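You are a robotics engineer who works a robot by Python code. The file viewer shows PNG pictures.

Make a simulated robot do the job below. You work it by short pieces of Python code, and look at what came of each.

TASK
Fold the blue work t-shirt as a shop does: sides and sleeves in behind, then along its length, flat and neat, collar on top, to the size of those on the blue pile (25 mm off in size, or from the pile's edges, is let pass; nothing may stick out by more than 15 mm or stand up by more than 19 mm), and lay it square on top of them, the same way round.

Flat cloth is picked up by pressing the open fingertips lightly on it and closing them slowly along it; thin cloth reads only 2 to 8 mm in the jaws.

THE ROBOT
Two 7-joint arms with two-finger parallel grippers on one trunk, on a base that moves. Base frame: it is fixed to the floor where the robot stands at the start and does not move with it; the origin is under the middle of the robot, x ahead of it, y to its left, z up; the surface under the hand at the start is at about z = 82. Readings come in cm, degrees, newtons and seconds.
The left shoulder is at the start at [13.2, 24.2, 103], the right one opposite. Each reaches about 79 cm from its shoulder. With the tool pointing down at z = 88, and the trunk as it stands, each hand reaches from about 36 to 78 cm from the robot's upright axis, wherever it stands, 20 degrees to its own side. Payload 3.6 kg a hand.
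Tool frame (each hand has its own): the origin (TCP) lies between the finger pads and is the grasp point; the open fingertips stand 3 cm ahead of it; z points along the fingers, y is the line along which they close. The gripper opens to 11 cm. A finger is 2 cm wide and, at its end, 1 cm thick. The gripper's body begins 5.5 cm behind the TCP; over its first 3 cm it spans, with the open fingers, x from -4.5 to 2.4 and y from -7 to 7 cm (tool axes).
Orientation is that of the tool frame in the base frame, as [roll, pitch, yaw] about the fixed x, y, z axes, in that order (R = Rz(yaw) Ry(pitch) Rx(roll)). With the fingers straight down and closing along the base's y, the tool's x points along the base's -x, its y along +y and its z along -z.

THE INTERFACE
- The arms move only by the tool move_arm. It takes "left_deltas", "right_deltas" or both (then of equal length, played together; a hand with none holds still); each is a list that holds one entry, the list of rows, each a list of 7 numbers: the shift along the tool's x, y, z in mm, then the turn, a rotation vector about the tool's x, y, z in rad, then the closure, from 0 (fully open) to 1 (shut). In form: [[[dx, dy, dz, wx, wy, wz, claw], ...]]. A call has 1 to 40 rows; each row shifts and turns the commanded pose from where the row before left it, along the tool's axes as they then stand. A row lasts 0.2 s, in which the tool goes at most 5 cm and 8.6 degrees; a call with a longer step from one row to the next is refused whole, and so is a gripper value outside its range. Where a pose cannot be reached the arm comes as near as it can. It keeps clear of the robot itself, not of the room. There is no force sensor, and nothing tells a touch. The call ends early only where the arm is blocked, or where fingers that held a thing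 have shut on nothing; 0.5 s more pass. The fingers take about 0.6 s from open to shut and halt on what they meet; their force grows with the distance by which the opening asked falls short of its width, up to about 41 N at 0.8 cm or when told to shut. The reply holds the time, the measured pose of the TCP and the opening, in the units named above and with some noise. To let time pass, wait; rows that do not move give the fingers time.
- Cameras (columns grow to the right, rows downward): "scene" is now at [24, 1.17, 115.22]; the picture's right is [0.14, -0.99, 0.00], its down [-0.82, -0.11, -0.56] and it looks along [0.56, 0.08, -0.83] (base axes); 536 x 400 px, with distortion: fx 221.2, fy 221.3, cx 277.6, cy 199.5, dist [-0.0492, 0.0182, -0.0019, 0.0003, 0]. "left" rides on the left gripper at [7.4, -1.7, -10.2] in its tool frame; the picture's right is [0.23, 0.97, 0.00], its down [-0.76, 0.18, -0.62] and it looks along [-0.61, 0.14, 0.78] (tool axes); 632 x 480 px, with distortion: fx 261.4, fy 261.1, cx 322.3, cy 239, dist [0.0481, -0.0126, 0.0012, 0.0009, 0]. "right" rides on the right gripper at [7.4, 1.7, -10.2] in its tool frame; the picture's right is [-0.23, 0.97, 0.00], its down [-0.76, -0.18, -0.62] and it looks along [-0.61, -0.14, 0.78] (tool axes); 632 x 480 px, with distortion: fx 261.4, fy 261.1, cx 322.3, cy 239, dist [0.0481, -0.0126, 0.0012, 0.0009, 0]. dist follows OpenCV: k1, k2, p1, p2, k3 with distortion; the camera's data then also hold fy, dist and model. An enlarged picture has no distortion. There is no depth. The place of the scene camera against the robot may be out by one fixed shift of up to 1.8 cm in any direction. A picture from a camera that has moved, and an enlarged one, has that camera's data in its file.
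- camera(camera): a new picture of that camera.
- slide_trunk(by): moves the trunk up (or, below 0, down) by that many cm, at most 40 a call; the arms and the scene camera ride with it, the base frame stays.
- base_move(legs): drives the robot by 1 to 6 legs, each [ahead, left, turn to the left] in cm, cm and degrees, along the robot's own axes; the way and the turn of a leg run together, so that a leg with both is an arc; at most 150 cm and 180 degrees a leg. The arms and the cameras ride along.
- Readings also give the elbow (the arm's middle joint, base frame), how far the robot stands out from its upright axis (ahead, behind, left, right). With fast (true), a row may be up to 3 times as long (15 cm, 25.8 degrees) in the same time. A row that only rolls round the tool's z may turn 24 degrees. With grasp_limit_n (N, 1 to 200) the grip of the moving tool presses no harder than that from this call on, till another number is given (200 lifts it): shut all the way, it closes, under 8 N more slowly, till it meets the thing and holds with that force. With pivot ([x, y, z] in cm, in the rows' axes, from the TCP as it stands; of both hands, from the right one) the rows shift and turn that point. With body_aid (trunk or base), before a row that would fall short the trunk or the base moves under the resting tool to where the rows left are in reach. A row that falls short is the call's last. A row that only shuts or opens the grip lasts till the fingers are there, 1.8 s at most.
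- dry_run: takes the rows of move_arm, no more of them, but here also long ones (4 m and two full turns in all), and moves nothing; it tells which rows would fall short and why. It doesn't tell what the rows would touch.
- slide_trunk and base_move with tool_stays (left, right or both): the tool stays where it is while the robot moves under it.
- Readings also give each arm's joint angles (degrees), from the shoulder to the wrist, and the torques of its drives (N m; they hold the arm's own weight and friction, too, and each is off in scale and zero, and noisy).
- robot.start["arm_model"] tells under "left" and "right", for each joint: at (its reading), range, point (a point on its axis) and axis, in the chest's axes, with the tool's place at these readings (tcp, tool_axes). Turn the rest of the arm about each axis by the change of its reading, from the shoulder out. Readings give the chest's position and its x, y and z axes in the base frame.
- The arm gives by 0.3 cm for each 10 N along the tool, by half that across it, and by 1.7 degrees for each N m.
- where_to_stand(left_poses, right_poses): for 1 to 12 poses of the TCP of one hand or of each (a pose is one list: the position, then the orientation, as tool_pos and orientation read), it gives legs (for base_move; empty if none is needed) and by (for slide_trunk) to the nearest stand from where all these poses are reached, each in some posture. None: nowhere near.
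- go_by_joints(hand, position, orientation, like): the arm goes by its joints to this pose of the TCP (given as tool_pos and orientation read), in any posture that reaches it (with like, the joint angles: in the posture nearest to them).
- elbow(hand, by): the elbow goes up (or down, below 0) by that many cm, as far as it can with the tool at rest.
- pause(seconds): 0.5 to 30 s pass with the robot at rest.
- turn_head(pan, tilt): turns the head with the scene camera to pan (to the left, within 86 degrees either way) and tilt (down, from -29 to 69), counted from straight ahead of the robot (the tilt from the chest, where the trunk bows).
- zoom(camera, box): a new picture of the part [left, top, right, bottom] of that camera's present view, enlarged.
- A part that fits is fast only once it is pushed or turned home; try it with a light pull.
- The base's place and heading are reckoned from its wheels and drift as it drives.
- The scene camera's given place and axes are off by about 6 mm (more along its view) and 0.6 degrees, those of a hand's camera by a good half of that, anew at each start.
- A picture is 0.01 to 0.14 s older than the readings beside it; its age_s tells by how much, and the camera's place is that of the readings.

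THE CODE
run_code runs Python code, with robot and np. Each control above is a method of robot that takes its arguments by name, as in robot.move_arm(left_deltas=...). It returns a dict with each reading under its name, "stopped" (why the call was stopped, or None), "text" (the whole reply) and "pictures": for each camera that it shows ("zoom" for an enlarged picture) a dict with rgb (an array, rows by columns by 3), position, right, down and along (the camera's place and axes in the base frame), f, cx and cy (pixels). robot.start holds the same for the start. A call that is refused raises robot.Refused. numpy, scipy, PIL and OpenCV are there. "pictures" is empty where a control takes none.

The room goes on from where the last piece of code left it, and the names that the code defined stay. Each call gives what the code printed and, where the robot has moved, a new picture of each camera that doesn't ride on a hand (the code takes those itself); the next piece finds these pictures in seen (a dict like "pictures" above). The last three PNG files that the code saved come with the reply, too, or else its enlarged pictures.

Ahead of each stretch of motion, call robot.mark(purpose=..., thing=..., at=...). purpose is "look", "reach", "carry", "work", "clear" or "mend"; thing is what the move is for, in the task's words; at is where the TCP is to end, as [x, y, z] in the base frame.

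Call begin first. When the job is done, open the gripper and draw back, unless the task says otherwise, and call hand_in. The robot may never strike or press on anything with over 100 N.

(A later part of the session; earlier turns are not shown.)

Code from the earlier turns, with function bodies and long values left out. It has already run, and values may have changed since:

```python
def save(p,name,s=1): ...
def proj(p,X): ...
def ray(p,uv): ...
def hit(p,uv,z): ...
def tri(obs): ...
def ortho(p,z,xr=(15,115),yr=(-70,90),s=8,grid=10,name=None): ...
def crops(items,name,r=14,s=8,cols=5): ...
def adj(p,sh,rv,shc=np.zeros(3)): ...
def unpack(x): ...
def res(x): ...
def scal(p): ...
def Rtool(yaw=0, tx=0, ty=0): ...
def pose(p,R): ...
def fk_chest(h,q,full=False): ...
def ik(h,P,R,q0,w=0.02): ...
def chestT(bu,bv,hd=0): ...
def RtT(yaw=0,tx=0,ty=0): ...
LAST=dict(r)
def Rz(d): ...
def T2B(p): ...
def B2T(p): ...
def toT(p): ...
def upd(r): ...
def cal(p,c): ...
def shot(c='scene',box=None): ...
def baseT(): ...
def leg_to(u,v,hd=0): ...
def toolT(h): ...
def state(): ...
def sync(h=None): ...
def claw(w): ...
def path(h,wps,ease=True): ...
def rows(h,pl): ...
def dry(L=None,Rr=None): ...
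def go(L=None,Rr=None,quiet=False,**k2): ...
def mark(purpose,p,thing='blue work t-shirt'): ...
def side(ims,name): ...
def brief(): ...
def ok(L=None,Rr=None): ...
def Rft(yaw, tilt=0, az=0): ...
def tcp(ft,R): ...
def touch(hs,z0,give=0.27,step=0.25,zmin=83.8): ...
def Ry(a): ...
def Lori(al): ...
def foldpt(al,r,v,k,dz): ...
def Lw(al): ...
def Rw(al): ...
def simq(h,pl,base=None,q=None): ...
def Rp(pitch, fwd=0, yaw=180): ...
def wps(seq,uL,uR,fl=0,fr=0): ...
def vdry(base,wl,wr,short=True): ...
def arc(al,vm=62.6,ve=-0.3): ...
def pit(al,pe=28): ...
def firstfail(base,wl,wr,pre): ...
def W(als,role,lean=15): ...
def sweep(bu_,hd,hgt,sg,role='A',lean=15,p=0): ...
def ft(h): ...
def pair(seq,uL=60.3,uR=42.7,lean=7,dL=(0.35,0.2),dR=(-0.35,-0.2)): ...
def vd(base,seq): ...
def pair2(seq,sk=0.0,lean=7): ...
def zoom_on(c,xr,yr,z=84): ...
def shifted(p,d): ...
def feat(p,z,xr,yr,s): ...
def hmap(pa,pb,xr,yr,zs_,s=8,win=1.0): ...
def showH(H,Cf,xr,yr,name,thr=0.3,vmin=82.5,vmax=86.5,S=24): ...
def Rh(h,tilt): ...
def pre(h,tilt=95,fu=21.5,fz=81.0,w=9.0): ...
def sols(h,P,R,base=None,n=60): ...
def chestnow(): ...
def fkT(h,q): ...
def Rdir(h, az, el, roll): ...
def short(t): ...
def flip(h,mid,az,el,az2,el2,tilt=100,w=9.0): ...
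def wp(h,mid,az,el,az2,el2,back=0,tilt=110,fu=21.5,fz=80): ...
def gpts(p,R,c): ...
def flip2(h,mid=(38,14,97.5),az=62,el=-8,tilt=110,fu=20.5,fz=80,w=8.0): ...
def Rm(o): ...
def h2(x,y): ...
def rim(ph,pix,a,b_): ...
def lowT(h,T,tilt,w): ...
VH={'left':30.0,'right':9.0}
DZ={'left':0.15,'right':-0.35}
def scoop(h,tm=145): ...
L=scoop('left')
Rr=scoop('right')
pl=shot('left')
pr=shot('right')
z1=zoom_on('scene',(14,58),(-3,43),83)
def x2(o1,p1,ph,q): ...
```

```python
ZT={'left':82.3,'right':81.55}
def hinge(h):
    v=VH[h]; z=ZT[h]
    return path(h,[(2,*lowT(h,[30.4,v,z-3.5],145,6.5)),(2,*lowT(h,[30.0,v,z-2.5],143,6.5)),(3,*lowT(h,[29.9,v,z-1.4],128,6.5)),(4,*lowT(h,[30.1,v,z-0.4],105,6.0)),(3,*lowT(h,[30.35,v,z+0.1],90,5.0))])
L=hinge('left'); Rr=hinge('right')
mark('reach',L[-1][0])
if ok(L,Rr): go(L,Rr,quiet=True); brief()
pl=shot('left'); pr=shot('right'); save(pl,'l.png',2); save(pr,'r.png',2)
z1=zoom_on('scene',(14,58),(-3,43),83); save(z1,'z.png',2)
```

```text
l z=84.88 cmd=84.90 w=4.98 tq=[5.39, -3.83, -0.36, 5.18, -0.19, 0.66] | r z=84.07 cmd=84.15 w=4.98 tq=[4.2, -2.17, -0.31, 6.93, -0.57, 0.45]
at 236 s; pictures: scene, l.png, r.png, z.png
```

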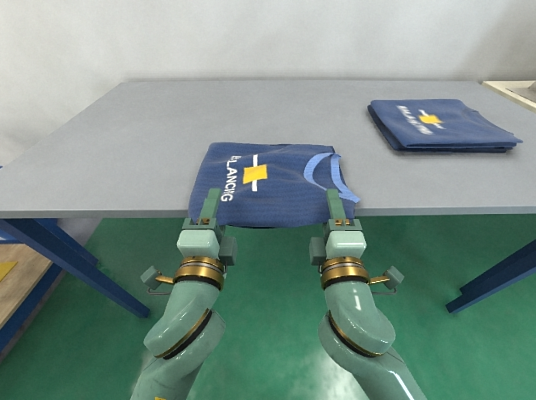

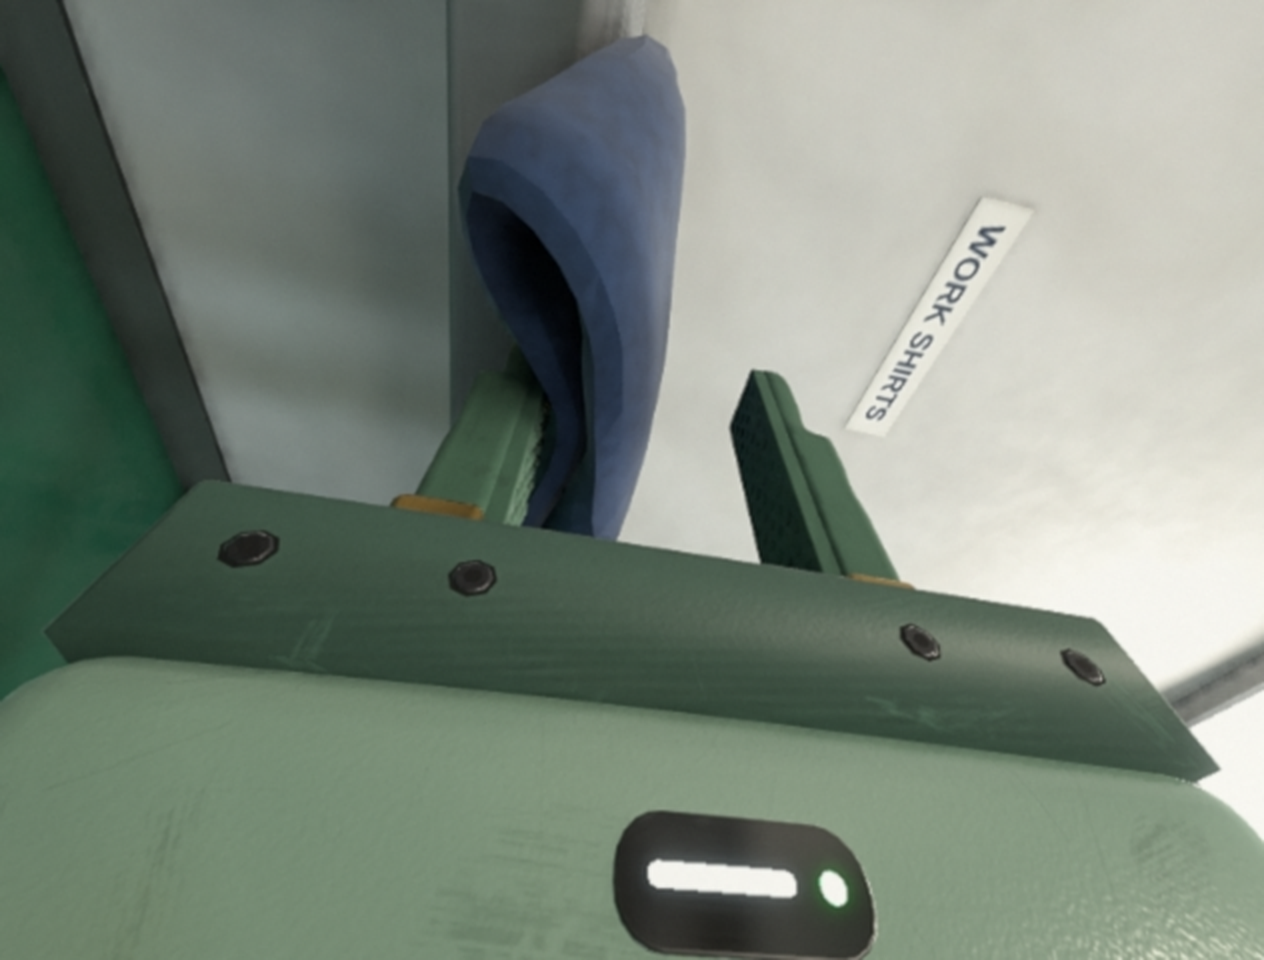

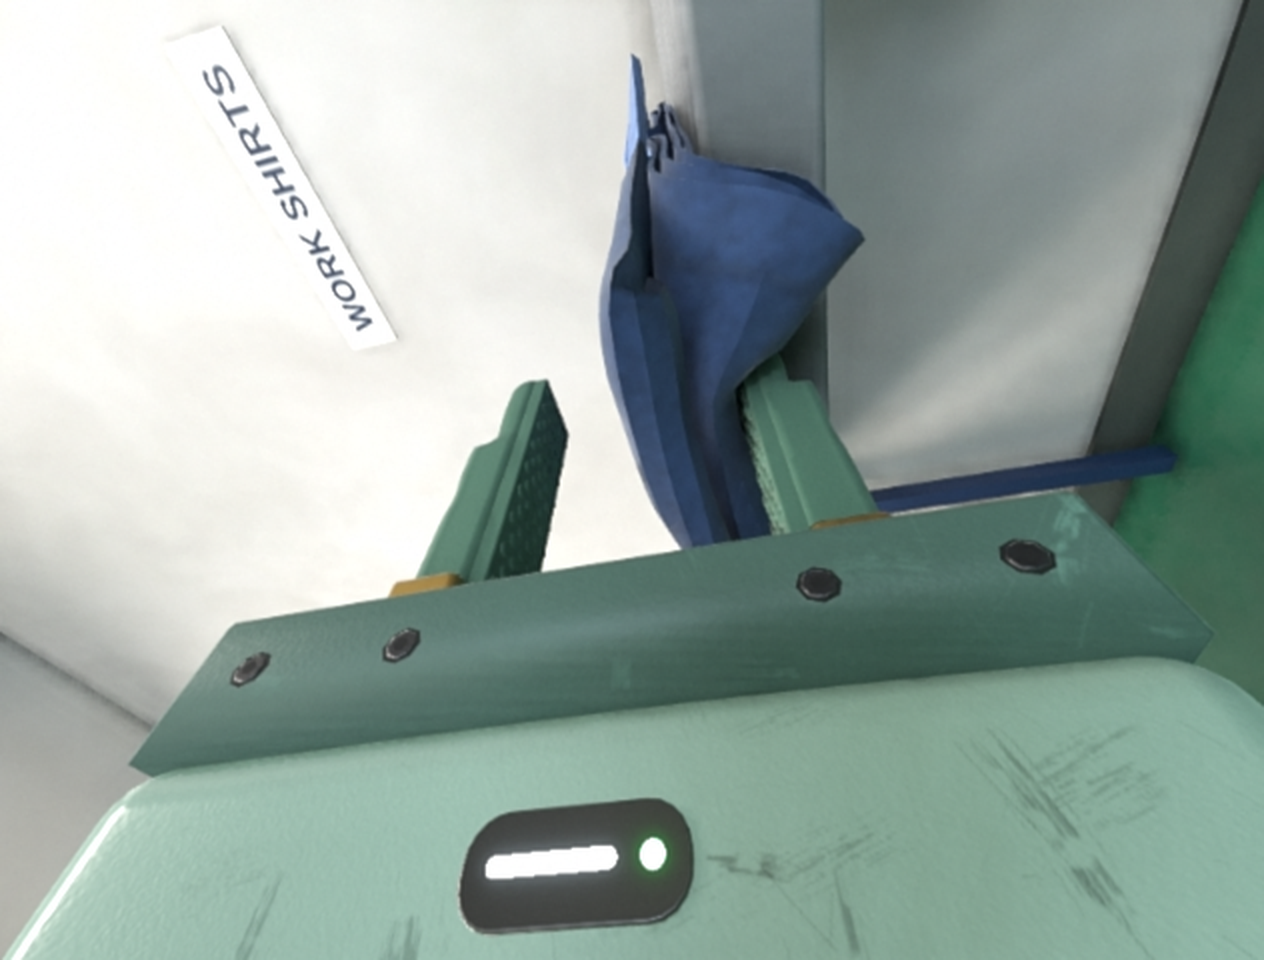

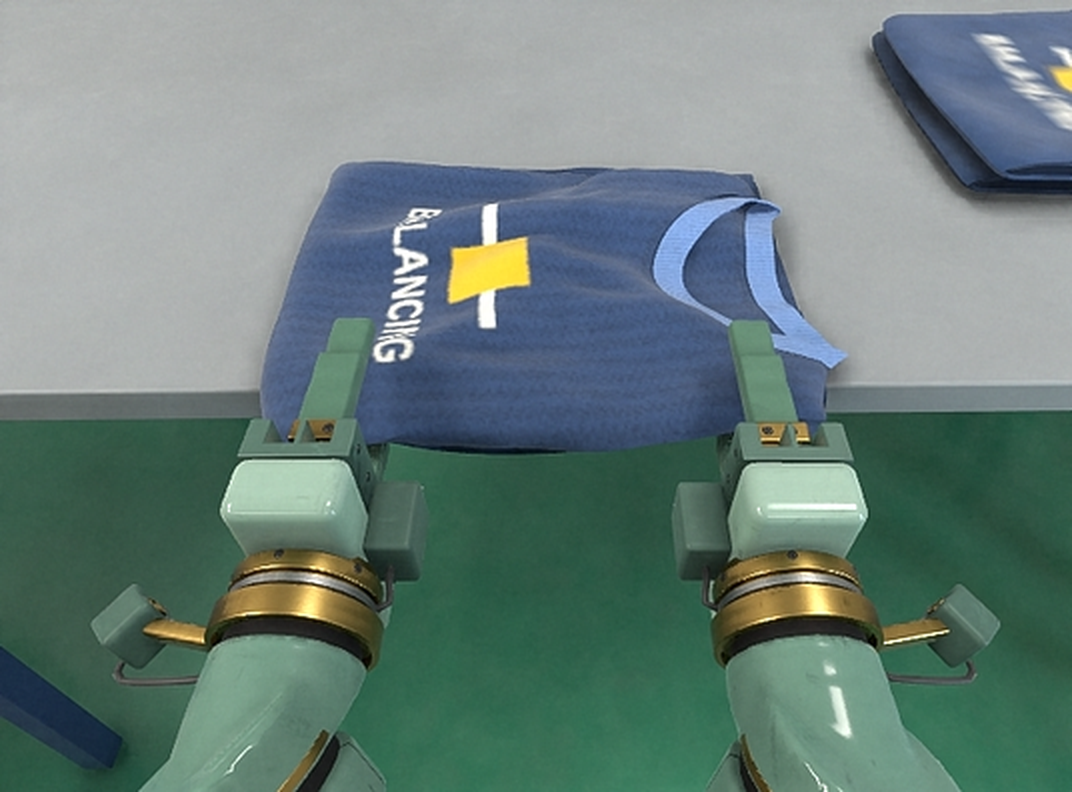

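```python
def clampp(h):
    v=VH[h]; z=ZT[h]
    p,R,c=lowT(h,[30.35,v,z+0.25],90,0.8)
    return path(h,[(6,p,R,claw(0.8))],ease=False)+[(p,R,1.0)]*2
L=clampp('left'); Rr=clampp('right')
if ok(L,Rr): go(L,Rr,quiet=True); brief()
pl=shot('left'); pr=shot('right'); save(pl,'l.png',2); save(pr,'r.png',2)
z1=zoom_on('scene',(14,58),(-3,43),83); save(z1,'z.png',2)
```

```text
l z=82.88 cmd=82.95 w=0.71 tq=[4.77, -4.59, -0.44, 5.25, -0.18, 0.65] | r z=82.14 cmd=82.20 w=0.88 tq=[4.11, -2.09, 0.07, 6.78, -0.46, 0.43]
at 240 s; pictures: scene, l.png, r.png, z.png
```

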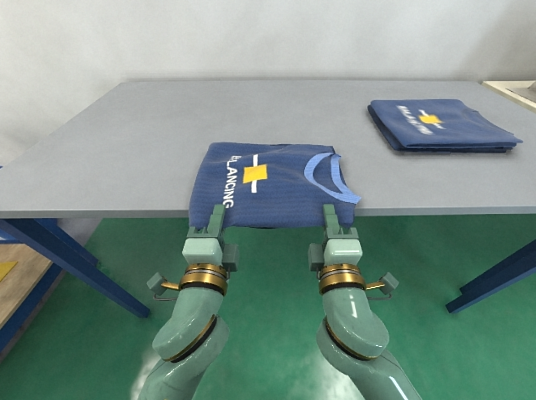

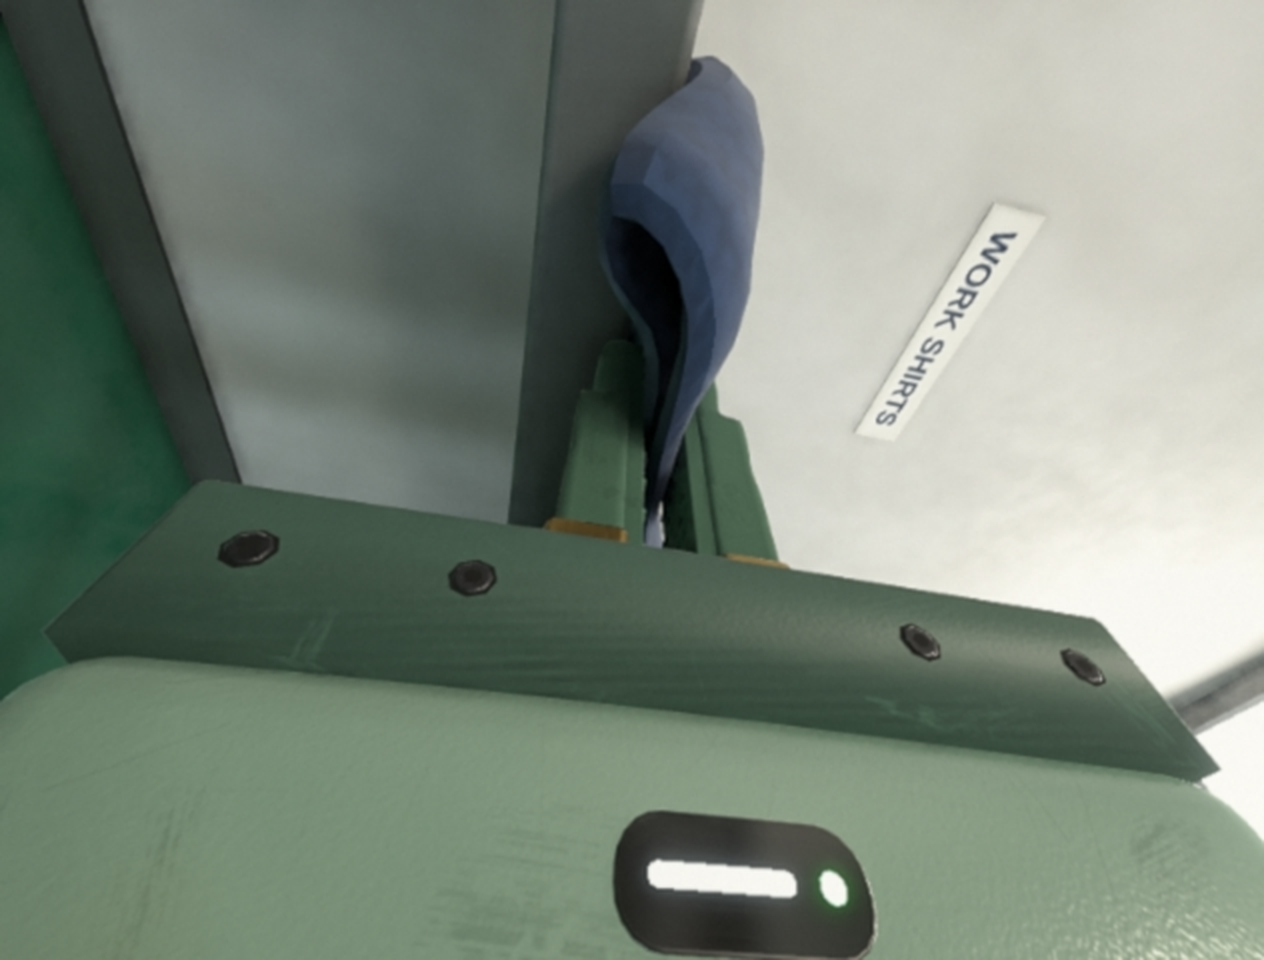

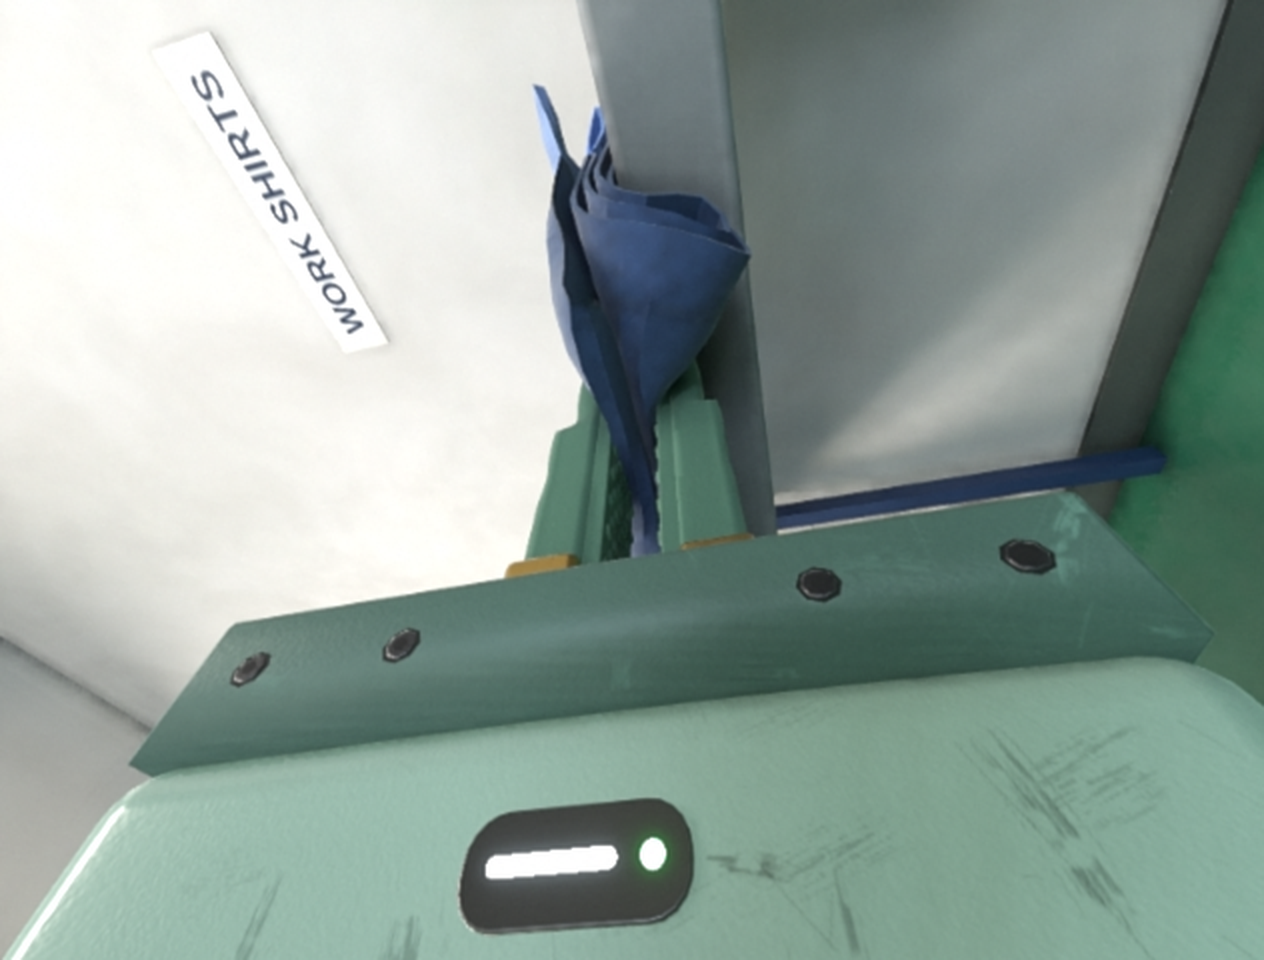

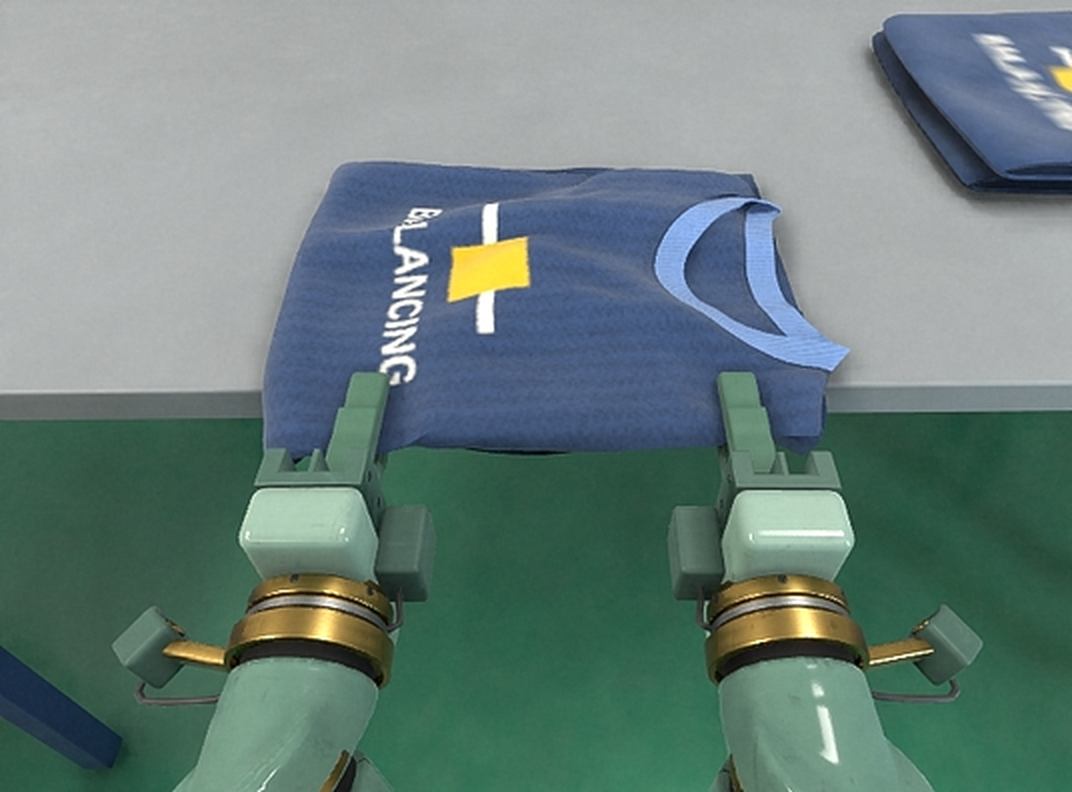

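```python
zA=z1
ortho(z1,83.3,(20,58),(-3,41),22,2,name='o.png')
for n,q,z in [('Lfinger tip',(370,373),84.3),('Rfinger tip',(736,373),84.0),('far-left corner',(338,164),84.0),('far edge',(450,163),84.0),('far edge mid',(580,168),83.0),('far-right bottom',(752,175),82.8),('collar tip far',(781,208),83.5),('collar tip near',(850,349),83.8),('hem near',(827,400),82.5),('hem mid',(803,308),82.5),('fold near',(264,380),83),('fold mid',(294,255),83.3)]:
    print(n,hit(z1,h2(*q),z))
print(ft('left'),ft('right'))
zp=zoom_on('scene',(45,82),(-52,-8),85); ortho(zp,85.2,(44,82),(-52,-8),20,2,name='p.png')
```

```text
Lfinger tip [29.72 29.82 84.3 ]
Rfinger tip [30.01  9.12 84.  ]
far-left corner [51.77 36.26 84.  ]
far edge [51.94 27.67 84.  ]
far edge mid [52.86 17.61 83.  ]
far-right bottom [52.22  4.09 82.8 ]
collar tip far [46.79  3.05 83.5 ]
collar tip near [32.12  2.   83.8 ]
hem near [29.28  3.73 82.5 ]
hem mid [37.11  3.37 82.5 ]
fold near [30.36 36.32 83.  ]
fold mid [41.52 37.28 83.3 ]
[30.35 30.   82.95] [30.35  9.   82.2 ]
at 242 s; pictures: o.png, p.png
```

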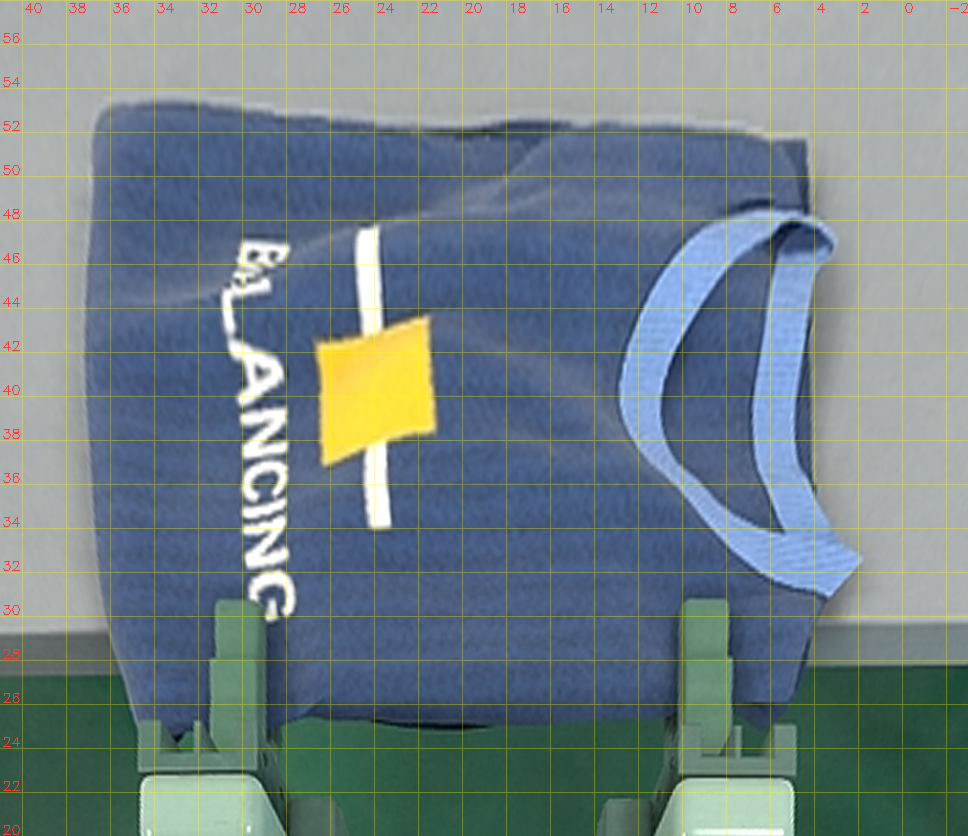

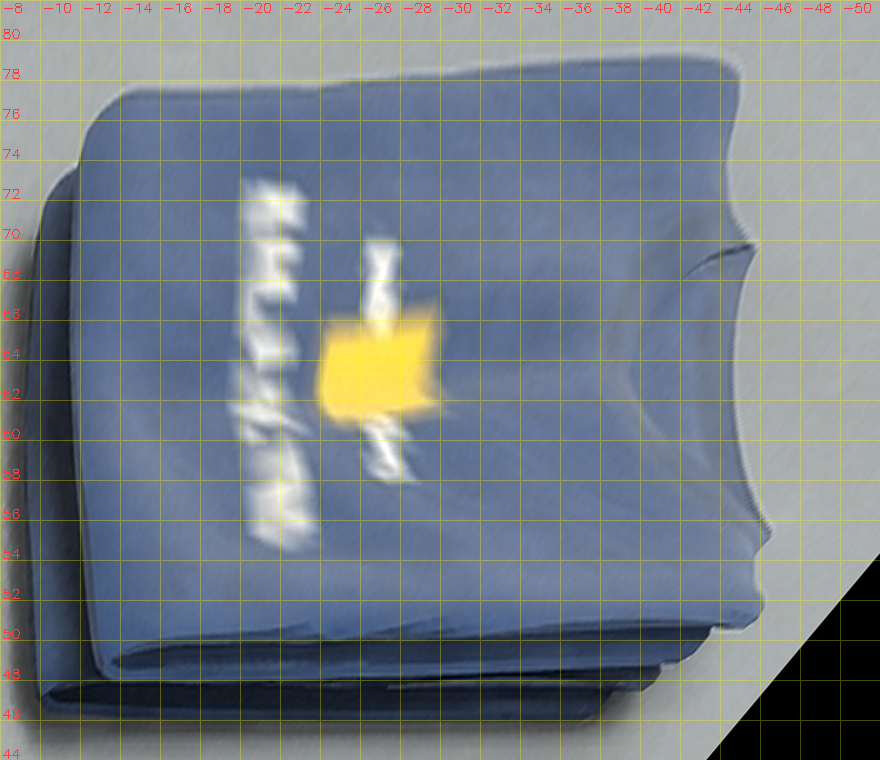

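```python
DZ={'left':0.375,'right':-0.375}; 
def both(seq,vs=None,ease=True):
    out=[]
    for h in ('left','right'):
        v=(vs or VH)[h]
        out.append(path(h,[(n,tcp([u,v,z+DZ[h]],Rh(h,t)),Rh(h,t),None) for n,u,z,t in seq],ease))
    return out
full=[(4,31.0,86.5,88),(6,34.5,94.5,78),(6,41,102,68),(5,46,106.5,64),(4,48,110,63)]
L,Rr=both(full); dry(L,Rr)
mark('carry',L[-1][0])
if ok(L,Rr):
    go(L[:12],Rr[:12],quiet=True); brief()
    Lrest,Rrest=L[12:],Rr[12:]
    pl=shot('left'); pr=shot('right'); side([pl['rgb'],pr['rgb']],'h.png')
    z1=zoom_on('scene',(20,58),(-3,43),90); save(z1,'z.png',2)
```

```text
left_deltas 25 max step 18.2 1.7
right_deltas 25 max step 18.2 1.7
every row is in reach
l z=98.25 cmd=98.31 w=0.71 tq=[13.06, -5.18, 0.01, 3.16, -0.06, 0.76] | r z=97.45 cmd=97.56 w=0.86 tq=[9.91, -3.87, -0.73, 4.07, -0.06, 0.55]
at 248 s; pictures: scene, h.png, z.png
```

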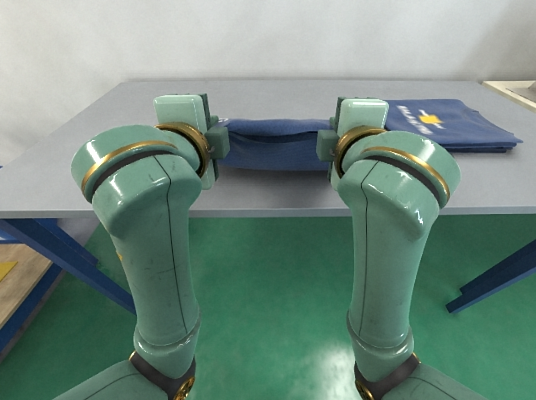

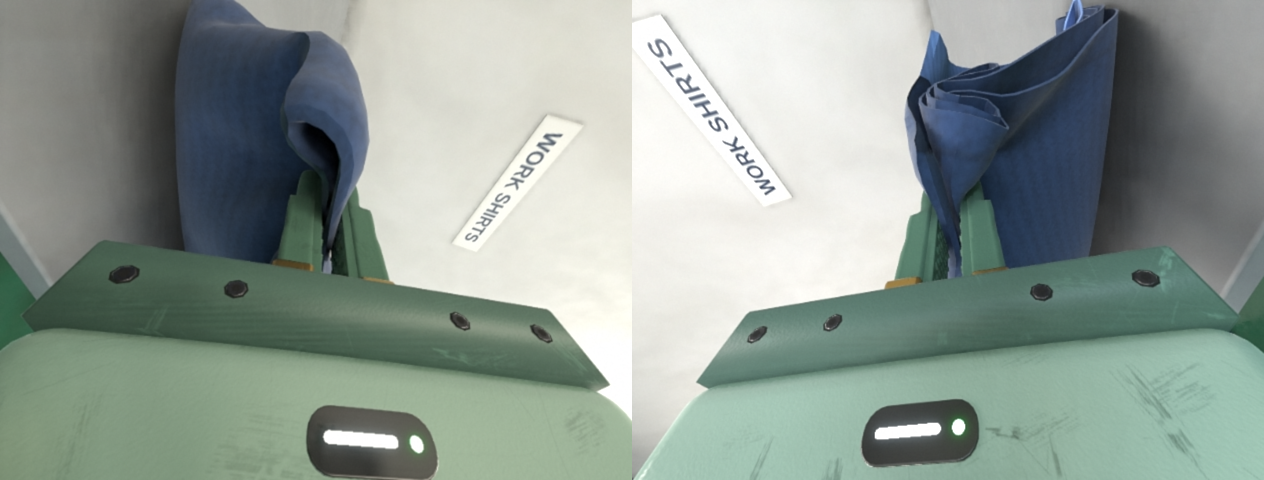

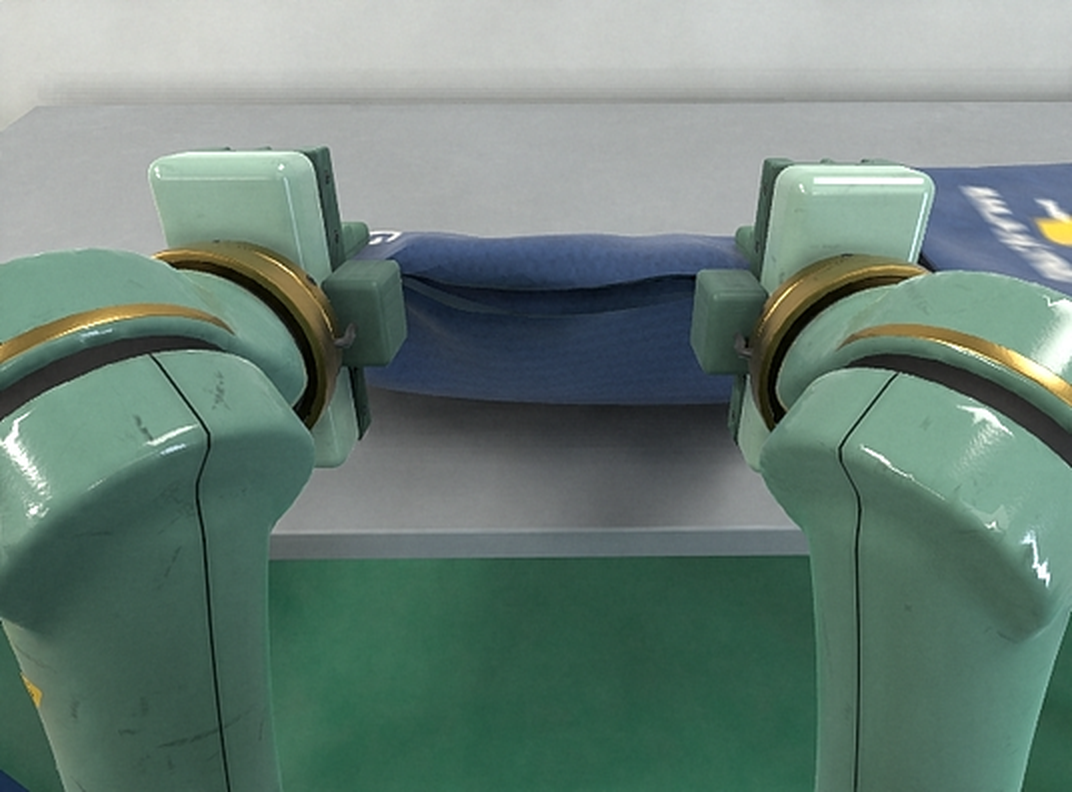

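```python
if ok(Lrest,Rrest):
    go(Lrest,Rrest,quiet=True); brief()
    print(LAST['left_joint angles'],LAST['right_joint angles'])
    pl=shot('left'); pr=shot('right'); save(pl,'l.png',2); save(pr,'r.png',2)
    z1=zoom_on('scene',(30,68),(-3,43),95); save(z1,'z.png',2)
```

```text
l z=111.61 cmd=111.74 w=0.71 tq=[22.74, -2.69, 1.06, 3.04, -0.07, 0.54] | r z=110.88 cmd=110.99 w=0.86 tq=[15.86, -0.93, 0.41, 4.0, -0.22, 0.49]
[85.5, -10.6, -14.2, 96.4, 37.0, -129.5, -30.5] [84.2, -11.4, -14.7, 96.6, 34.9, -127.5, -31.6]
at 252 s; pictures: scene, l.png, r.png, z.png
```

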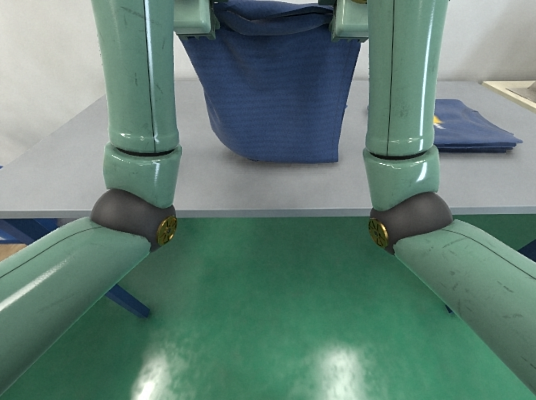

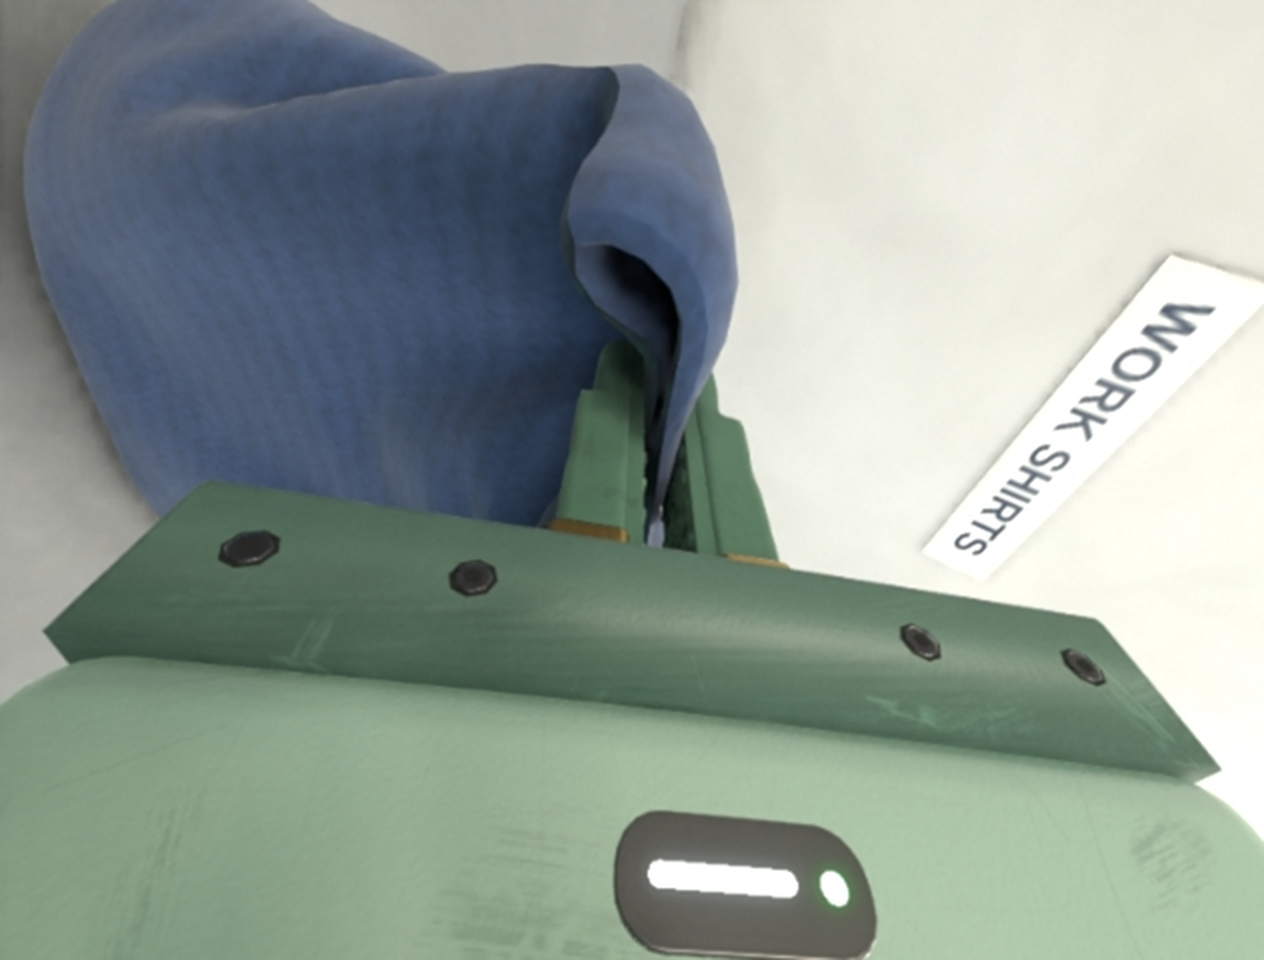

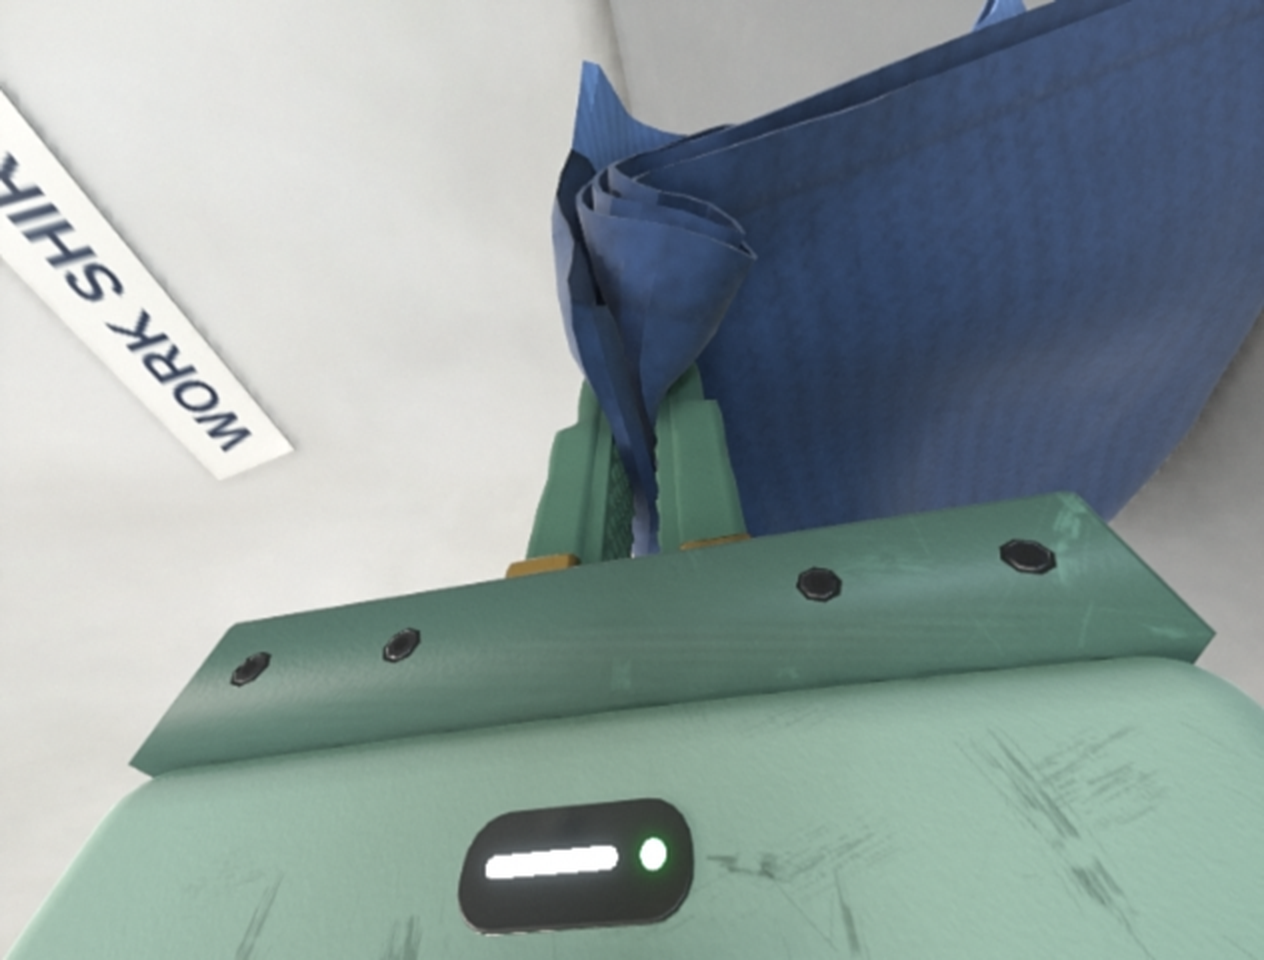

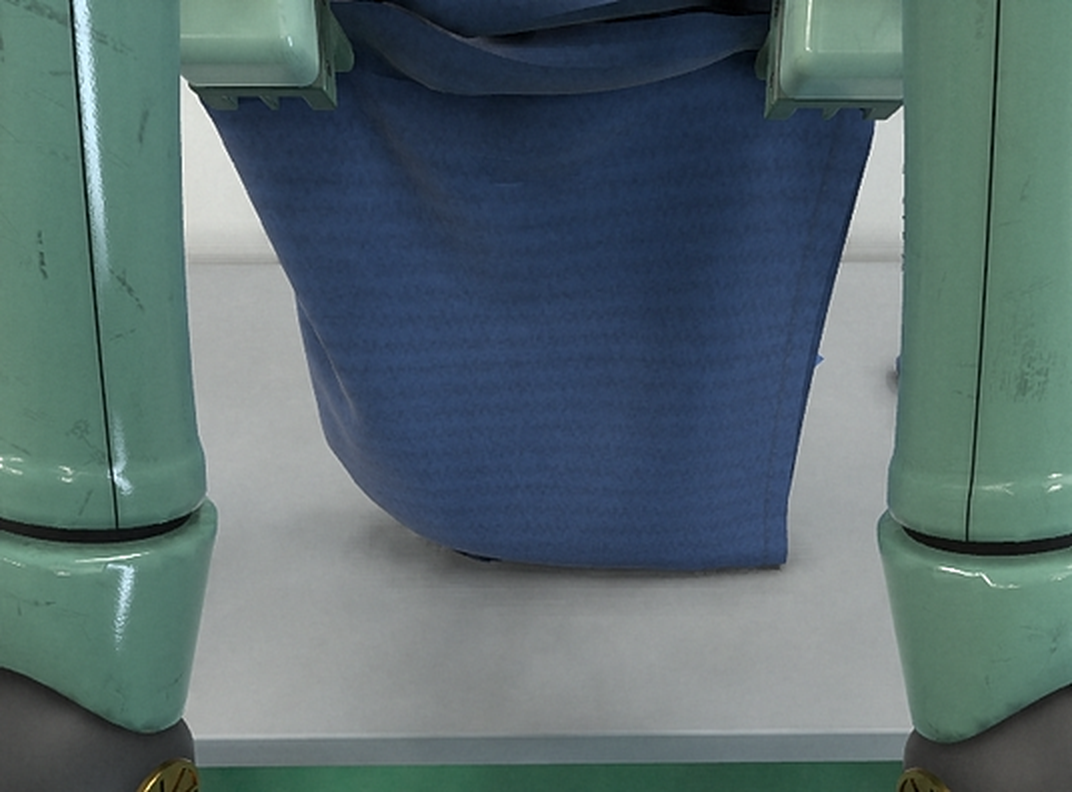

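```python
def rim2(ph,pix,ps_,a,b_):
    n=np.cross(ray(ps_,h2(*a)),ray(ps_,h2(*b_)))
    for q in pix:
        d=ray(ph,h2(*q)); t=n@(ps_['position']-ph['position'])/(n@d); print('   ',q,ph['position']+t*d)
print(pl['position'],pr['position'],z1['position'])
print('right'); rim2(pr,[(1262,317),(1200,410),(1115,512)],z1,(560,567),(780,567))
print('left'); rim2(pl,[(160,512),(100,410),(50,300)],z1,(440,543),(560,567))
rim2(pl,[(50,300),(27,180)],z1,(350,478),(440,543))
for q in [(780,567),(600,569),(480,558),(400,520),(330,445)]:
    print(q,[hit(z1,h2(*q),z) for z in (82,85,88)])
print('collar tip',tri([(z1,h2(822,358)),(pr,h2(1005,-5))]))
zz=shot('scene',[200,110,360,200]); save(zz,'z.png',2)
```

```text
[ 35.47  37.44 114.81] [ 35.55   1.62 114.  ] [  1.35  19.   115.39]
right
    (1262, 317) [44.59 16.16 82.98]
    (1200, 410) [45.13 21.3  82.56]
    (1115, 512) [46.96 30.48 81.17]
left
    (160, 512) [48.39  4.31 76.45]
    (100, 410) [46.5  15.98 80.73]
    (50, 300) [45.92 23.08 82.9 ]
    (50, 300) [49.46 18.22 72.1 ]
    (27, 180) [46.31 28.35 84.6 ]
(780, 567) [array([45.92,  4.16, 82.  ]), array([41.91,  5.49, 85.  ]), array([37.91,  6.83, 88.  ])]
(600, 569) [array([45.67, 16.55, 82.  ]), array([41.68, 16.77, 85.  ]), array([37.7 , 16.99, 88.  ])]
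(480, 558) [array([46.9 , 24.85, 82.  ]), array([42.81, 24.32, 85.  ]), array([38.71, 23.8 , 88.  ])]
(400, 520) [array([51.54, 31.06, 82.  ]), array([47.03, 29.98, 85.  ]), array([42.52, 28.89, 88.  ])]
(330, 445) [array([62.47, 38.41, 82.  ]), array([56.98, 36.66, 85.  ]), array([51.48, 34.92, 88.  ])]
collar tip (array([50.15,  3.06, 94.45]), [array([1.4, 1. ]), array([-2.9,  4.4])])
at 252 s; pictures: z.png
```

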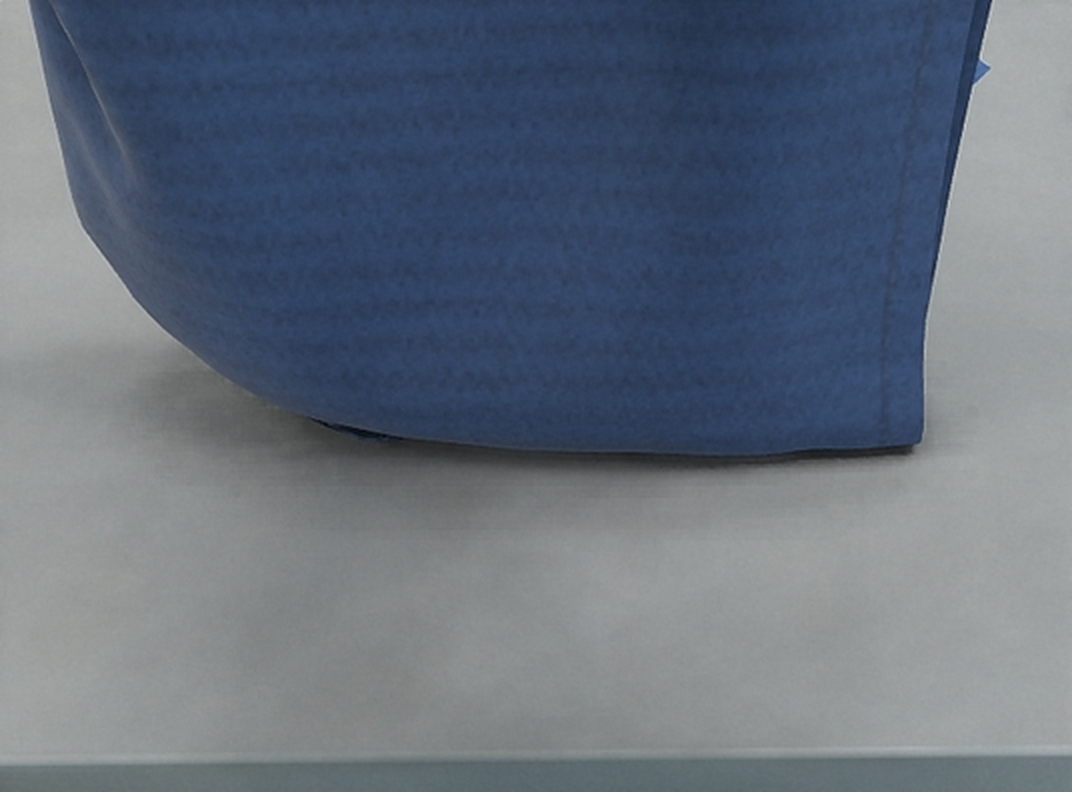

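```python
import linecache, os
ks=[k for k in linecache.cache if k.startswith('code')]; print(len(ks),ks[:5],ks[-3:])
print(sorted([(round(os.path.getmtime(f))%100000,f) for f in os.listdir('.') if f.endswith('.png')]))
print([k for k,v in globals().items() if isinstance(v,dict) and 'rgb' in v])
```

```text
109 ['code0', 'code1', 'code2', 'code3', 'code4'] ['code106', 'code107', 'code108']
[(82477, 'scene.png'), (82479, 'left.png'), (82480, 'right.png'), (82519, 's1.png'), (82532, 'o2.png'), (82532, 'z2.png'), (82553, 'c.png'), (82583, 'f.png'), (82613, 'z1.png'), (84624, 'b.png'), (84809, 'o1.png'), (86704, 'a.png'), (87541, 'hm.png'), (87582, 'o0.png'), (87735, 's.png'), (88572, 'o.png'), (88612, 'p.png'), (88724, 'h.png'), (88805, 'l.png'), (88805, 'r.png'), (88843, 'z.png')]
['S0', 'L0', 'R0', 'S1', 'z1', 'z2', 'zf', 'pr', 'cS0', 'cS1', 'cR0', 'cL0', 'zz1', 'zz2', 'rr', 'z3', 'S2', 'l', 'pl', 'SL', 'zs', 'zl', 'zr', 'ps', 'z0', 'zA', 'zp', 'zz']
at 252 s; pictures: none, as the robot has not moved
```

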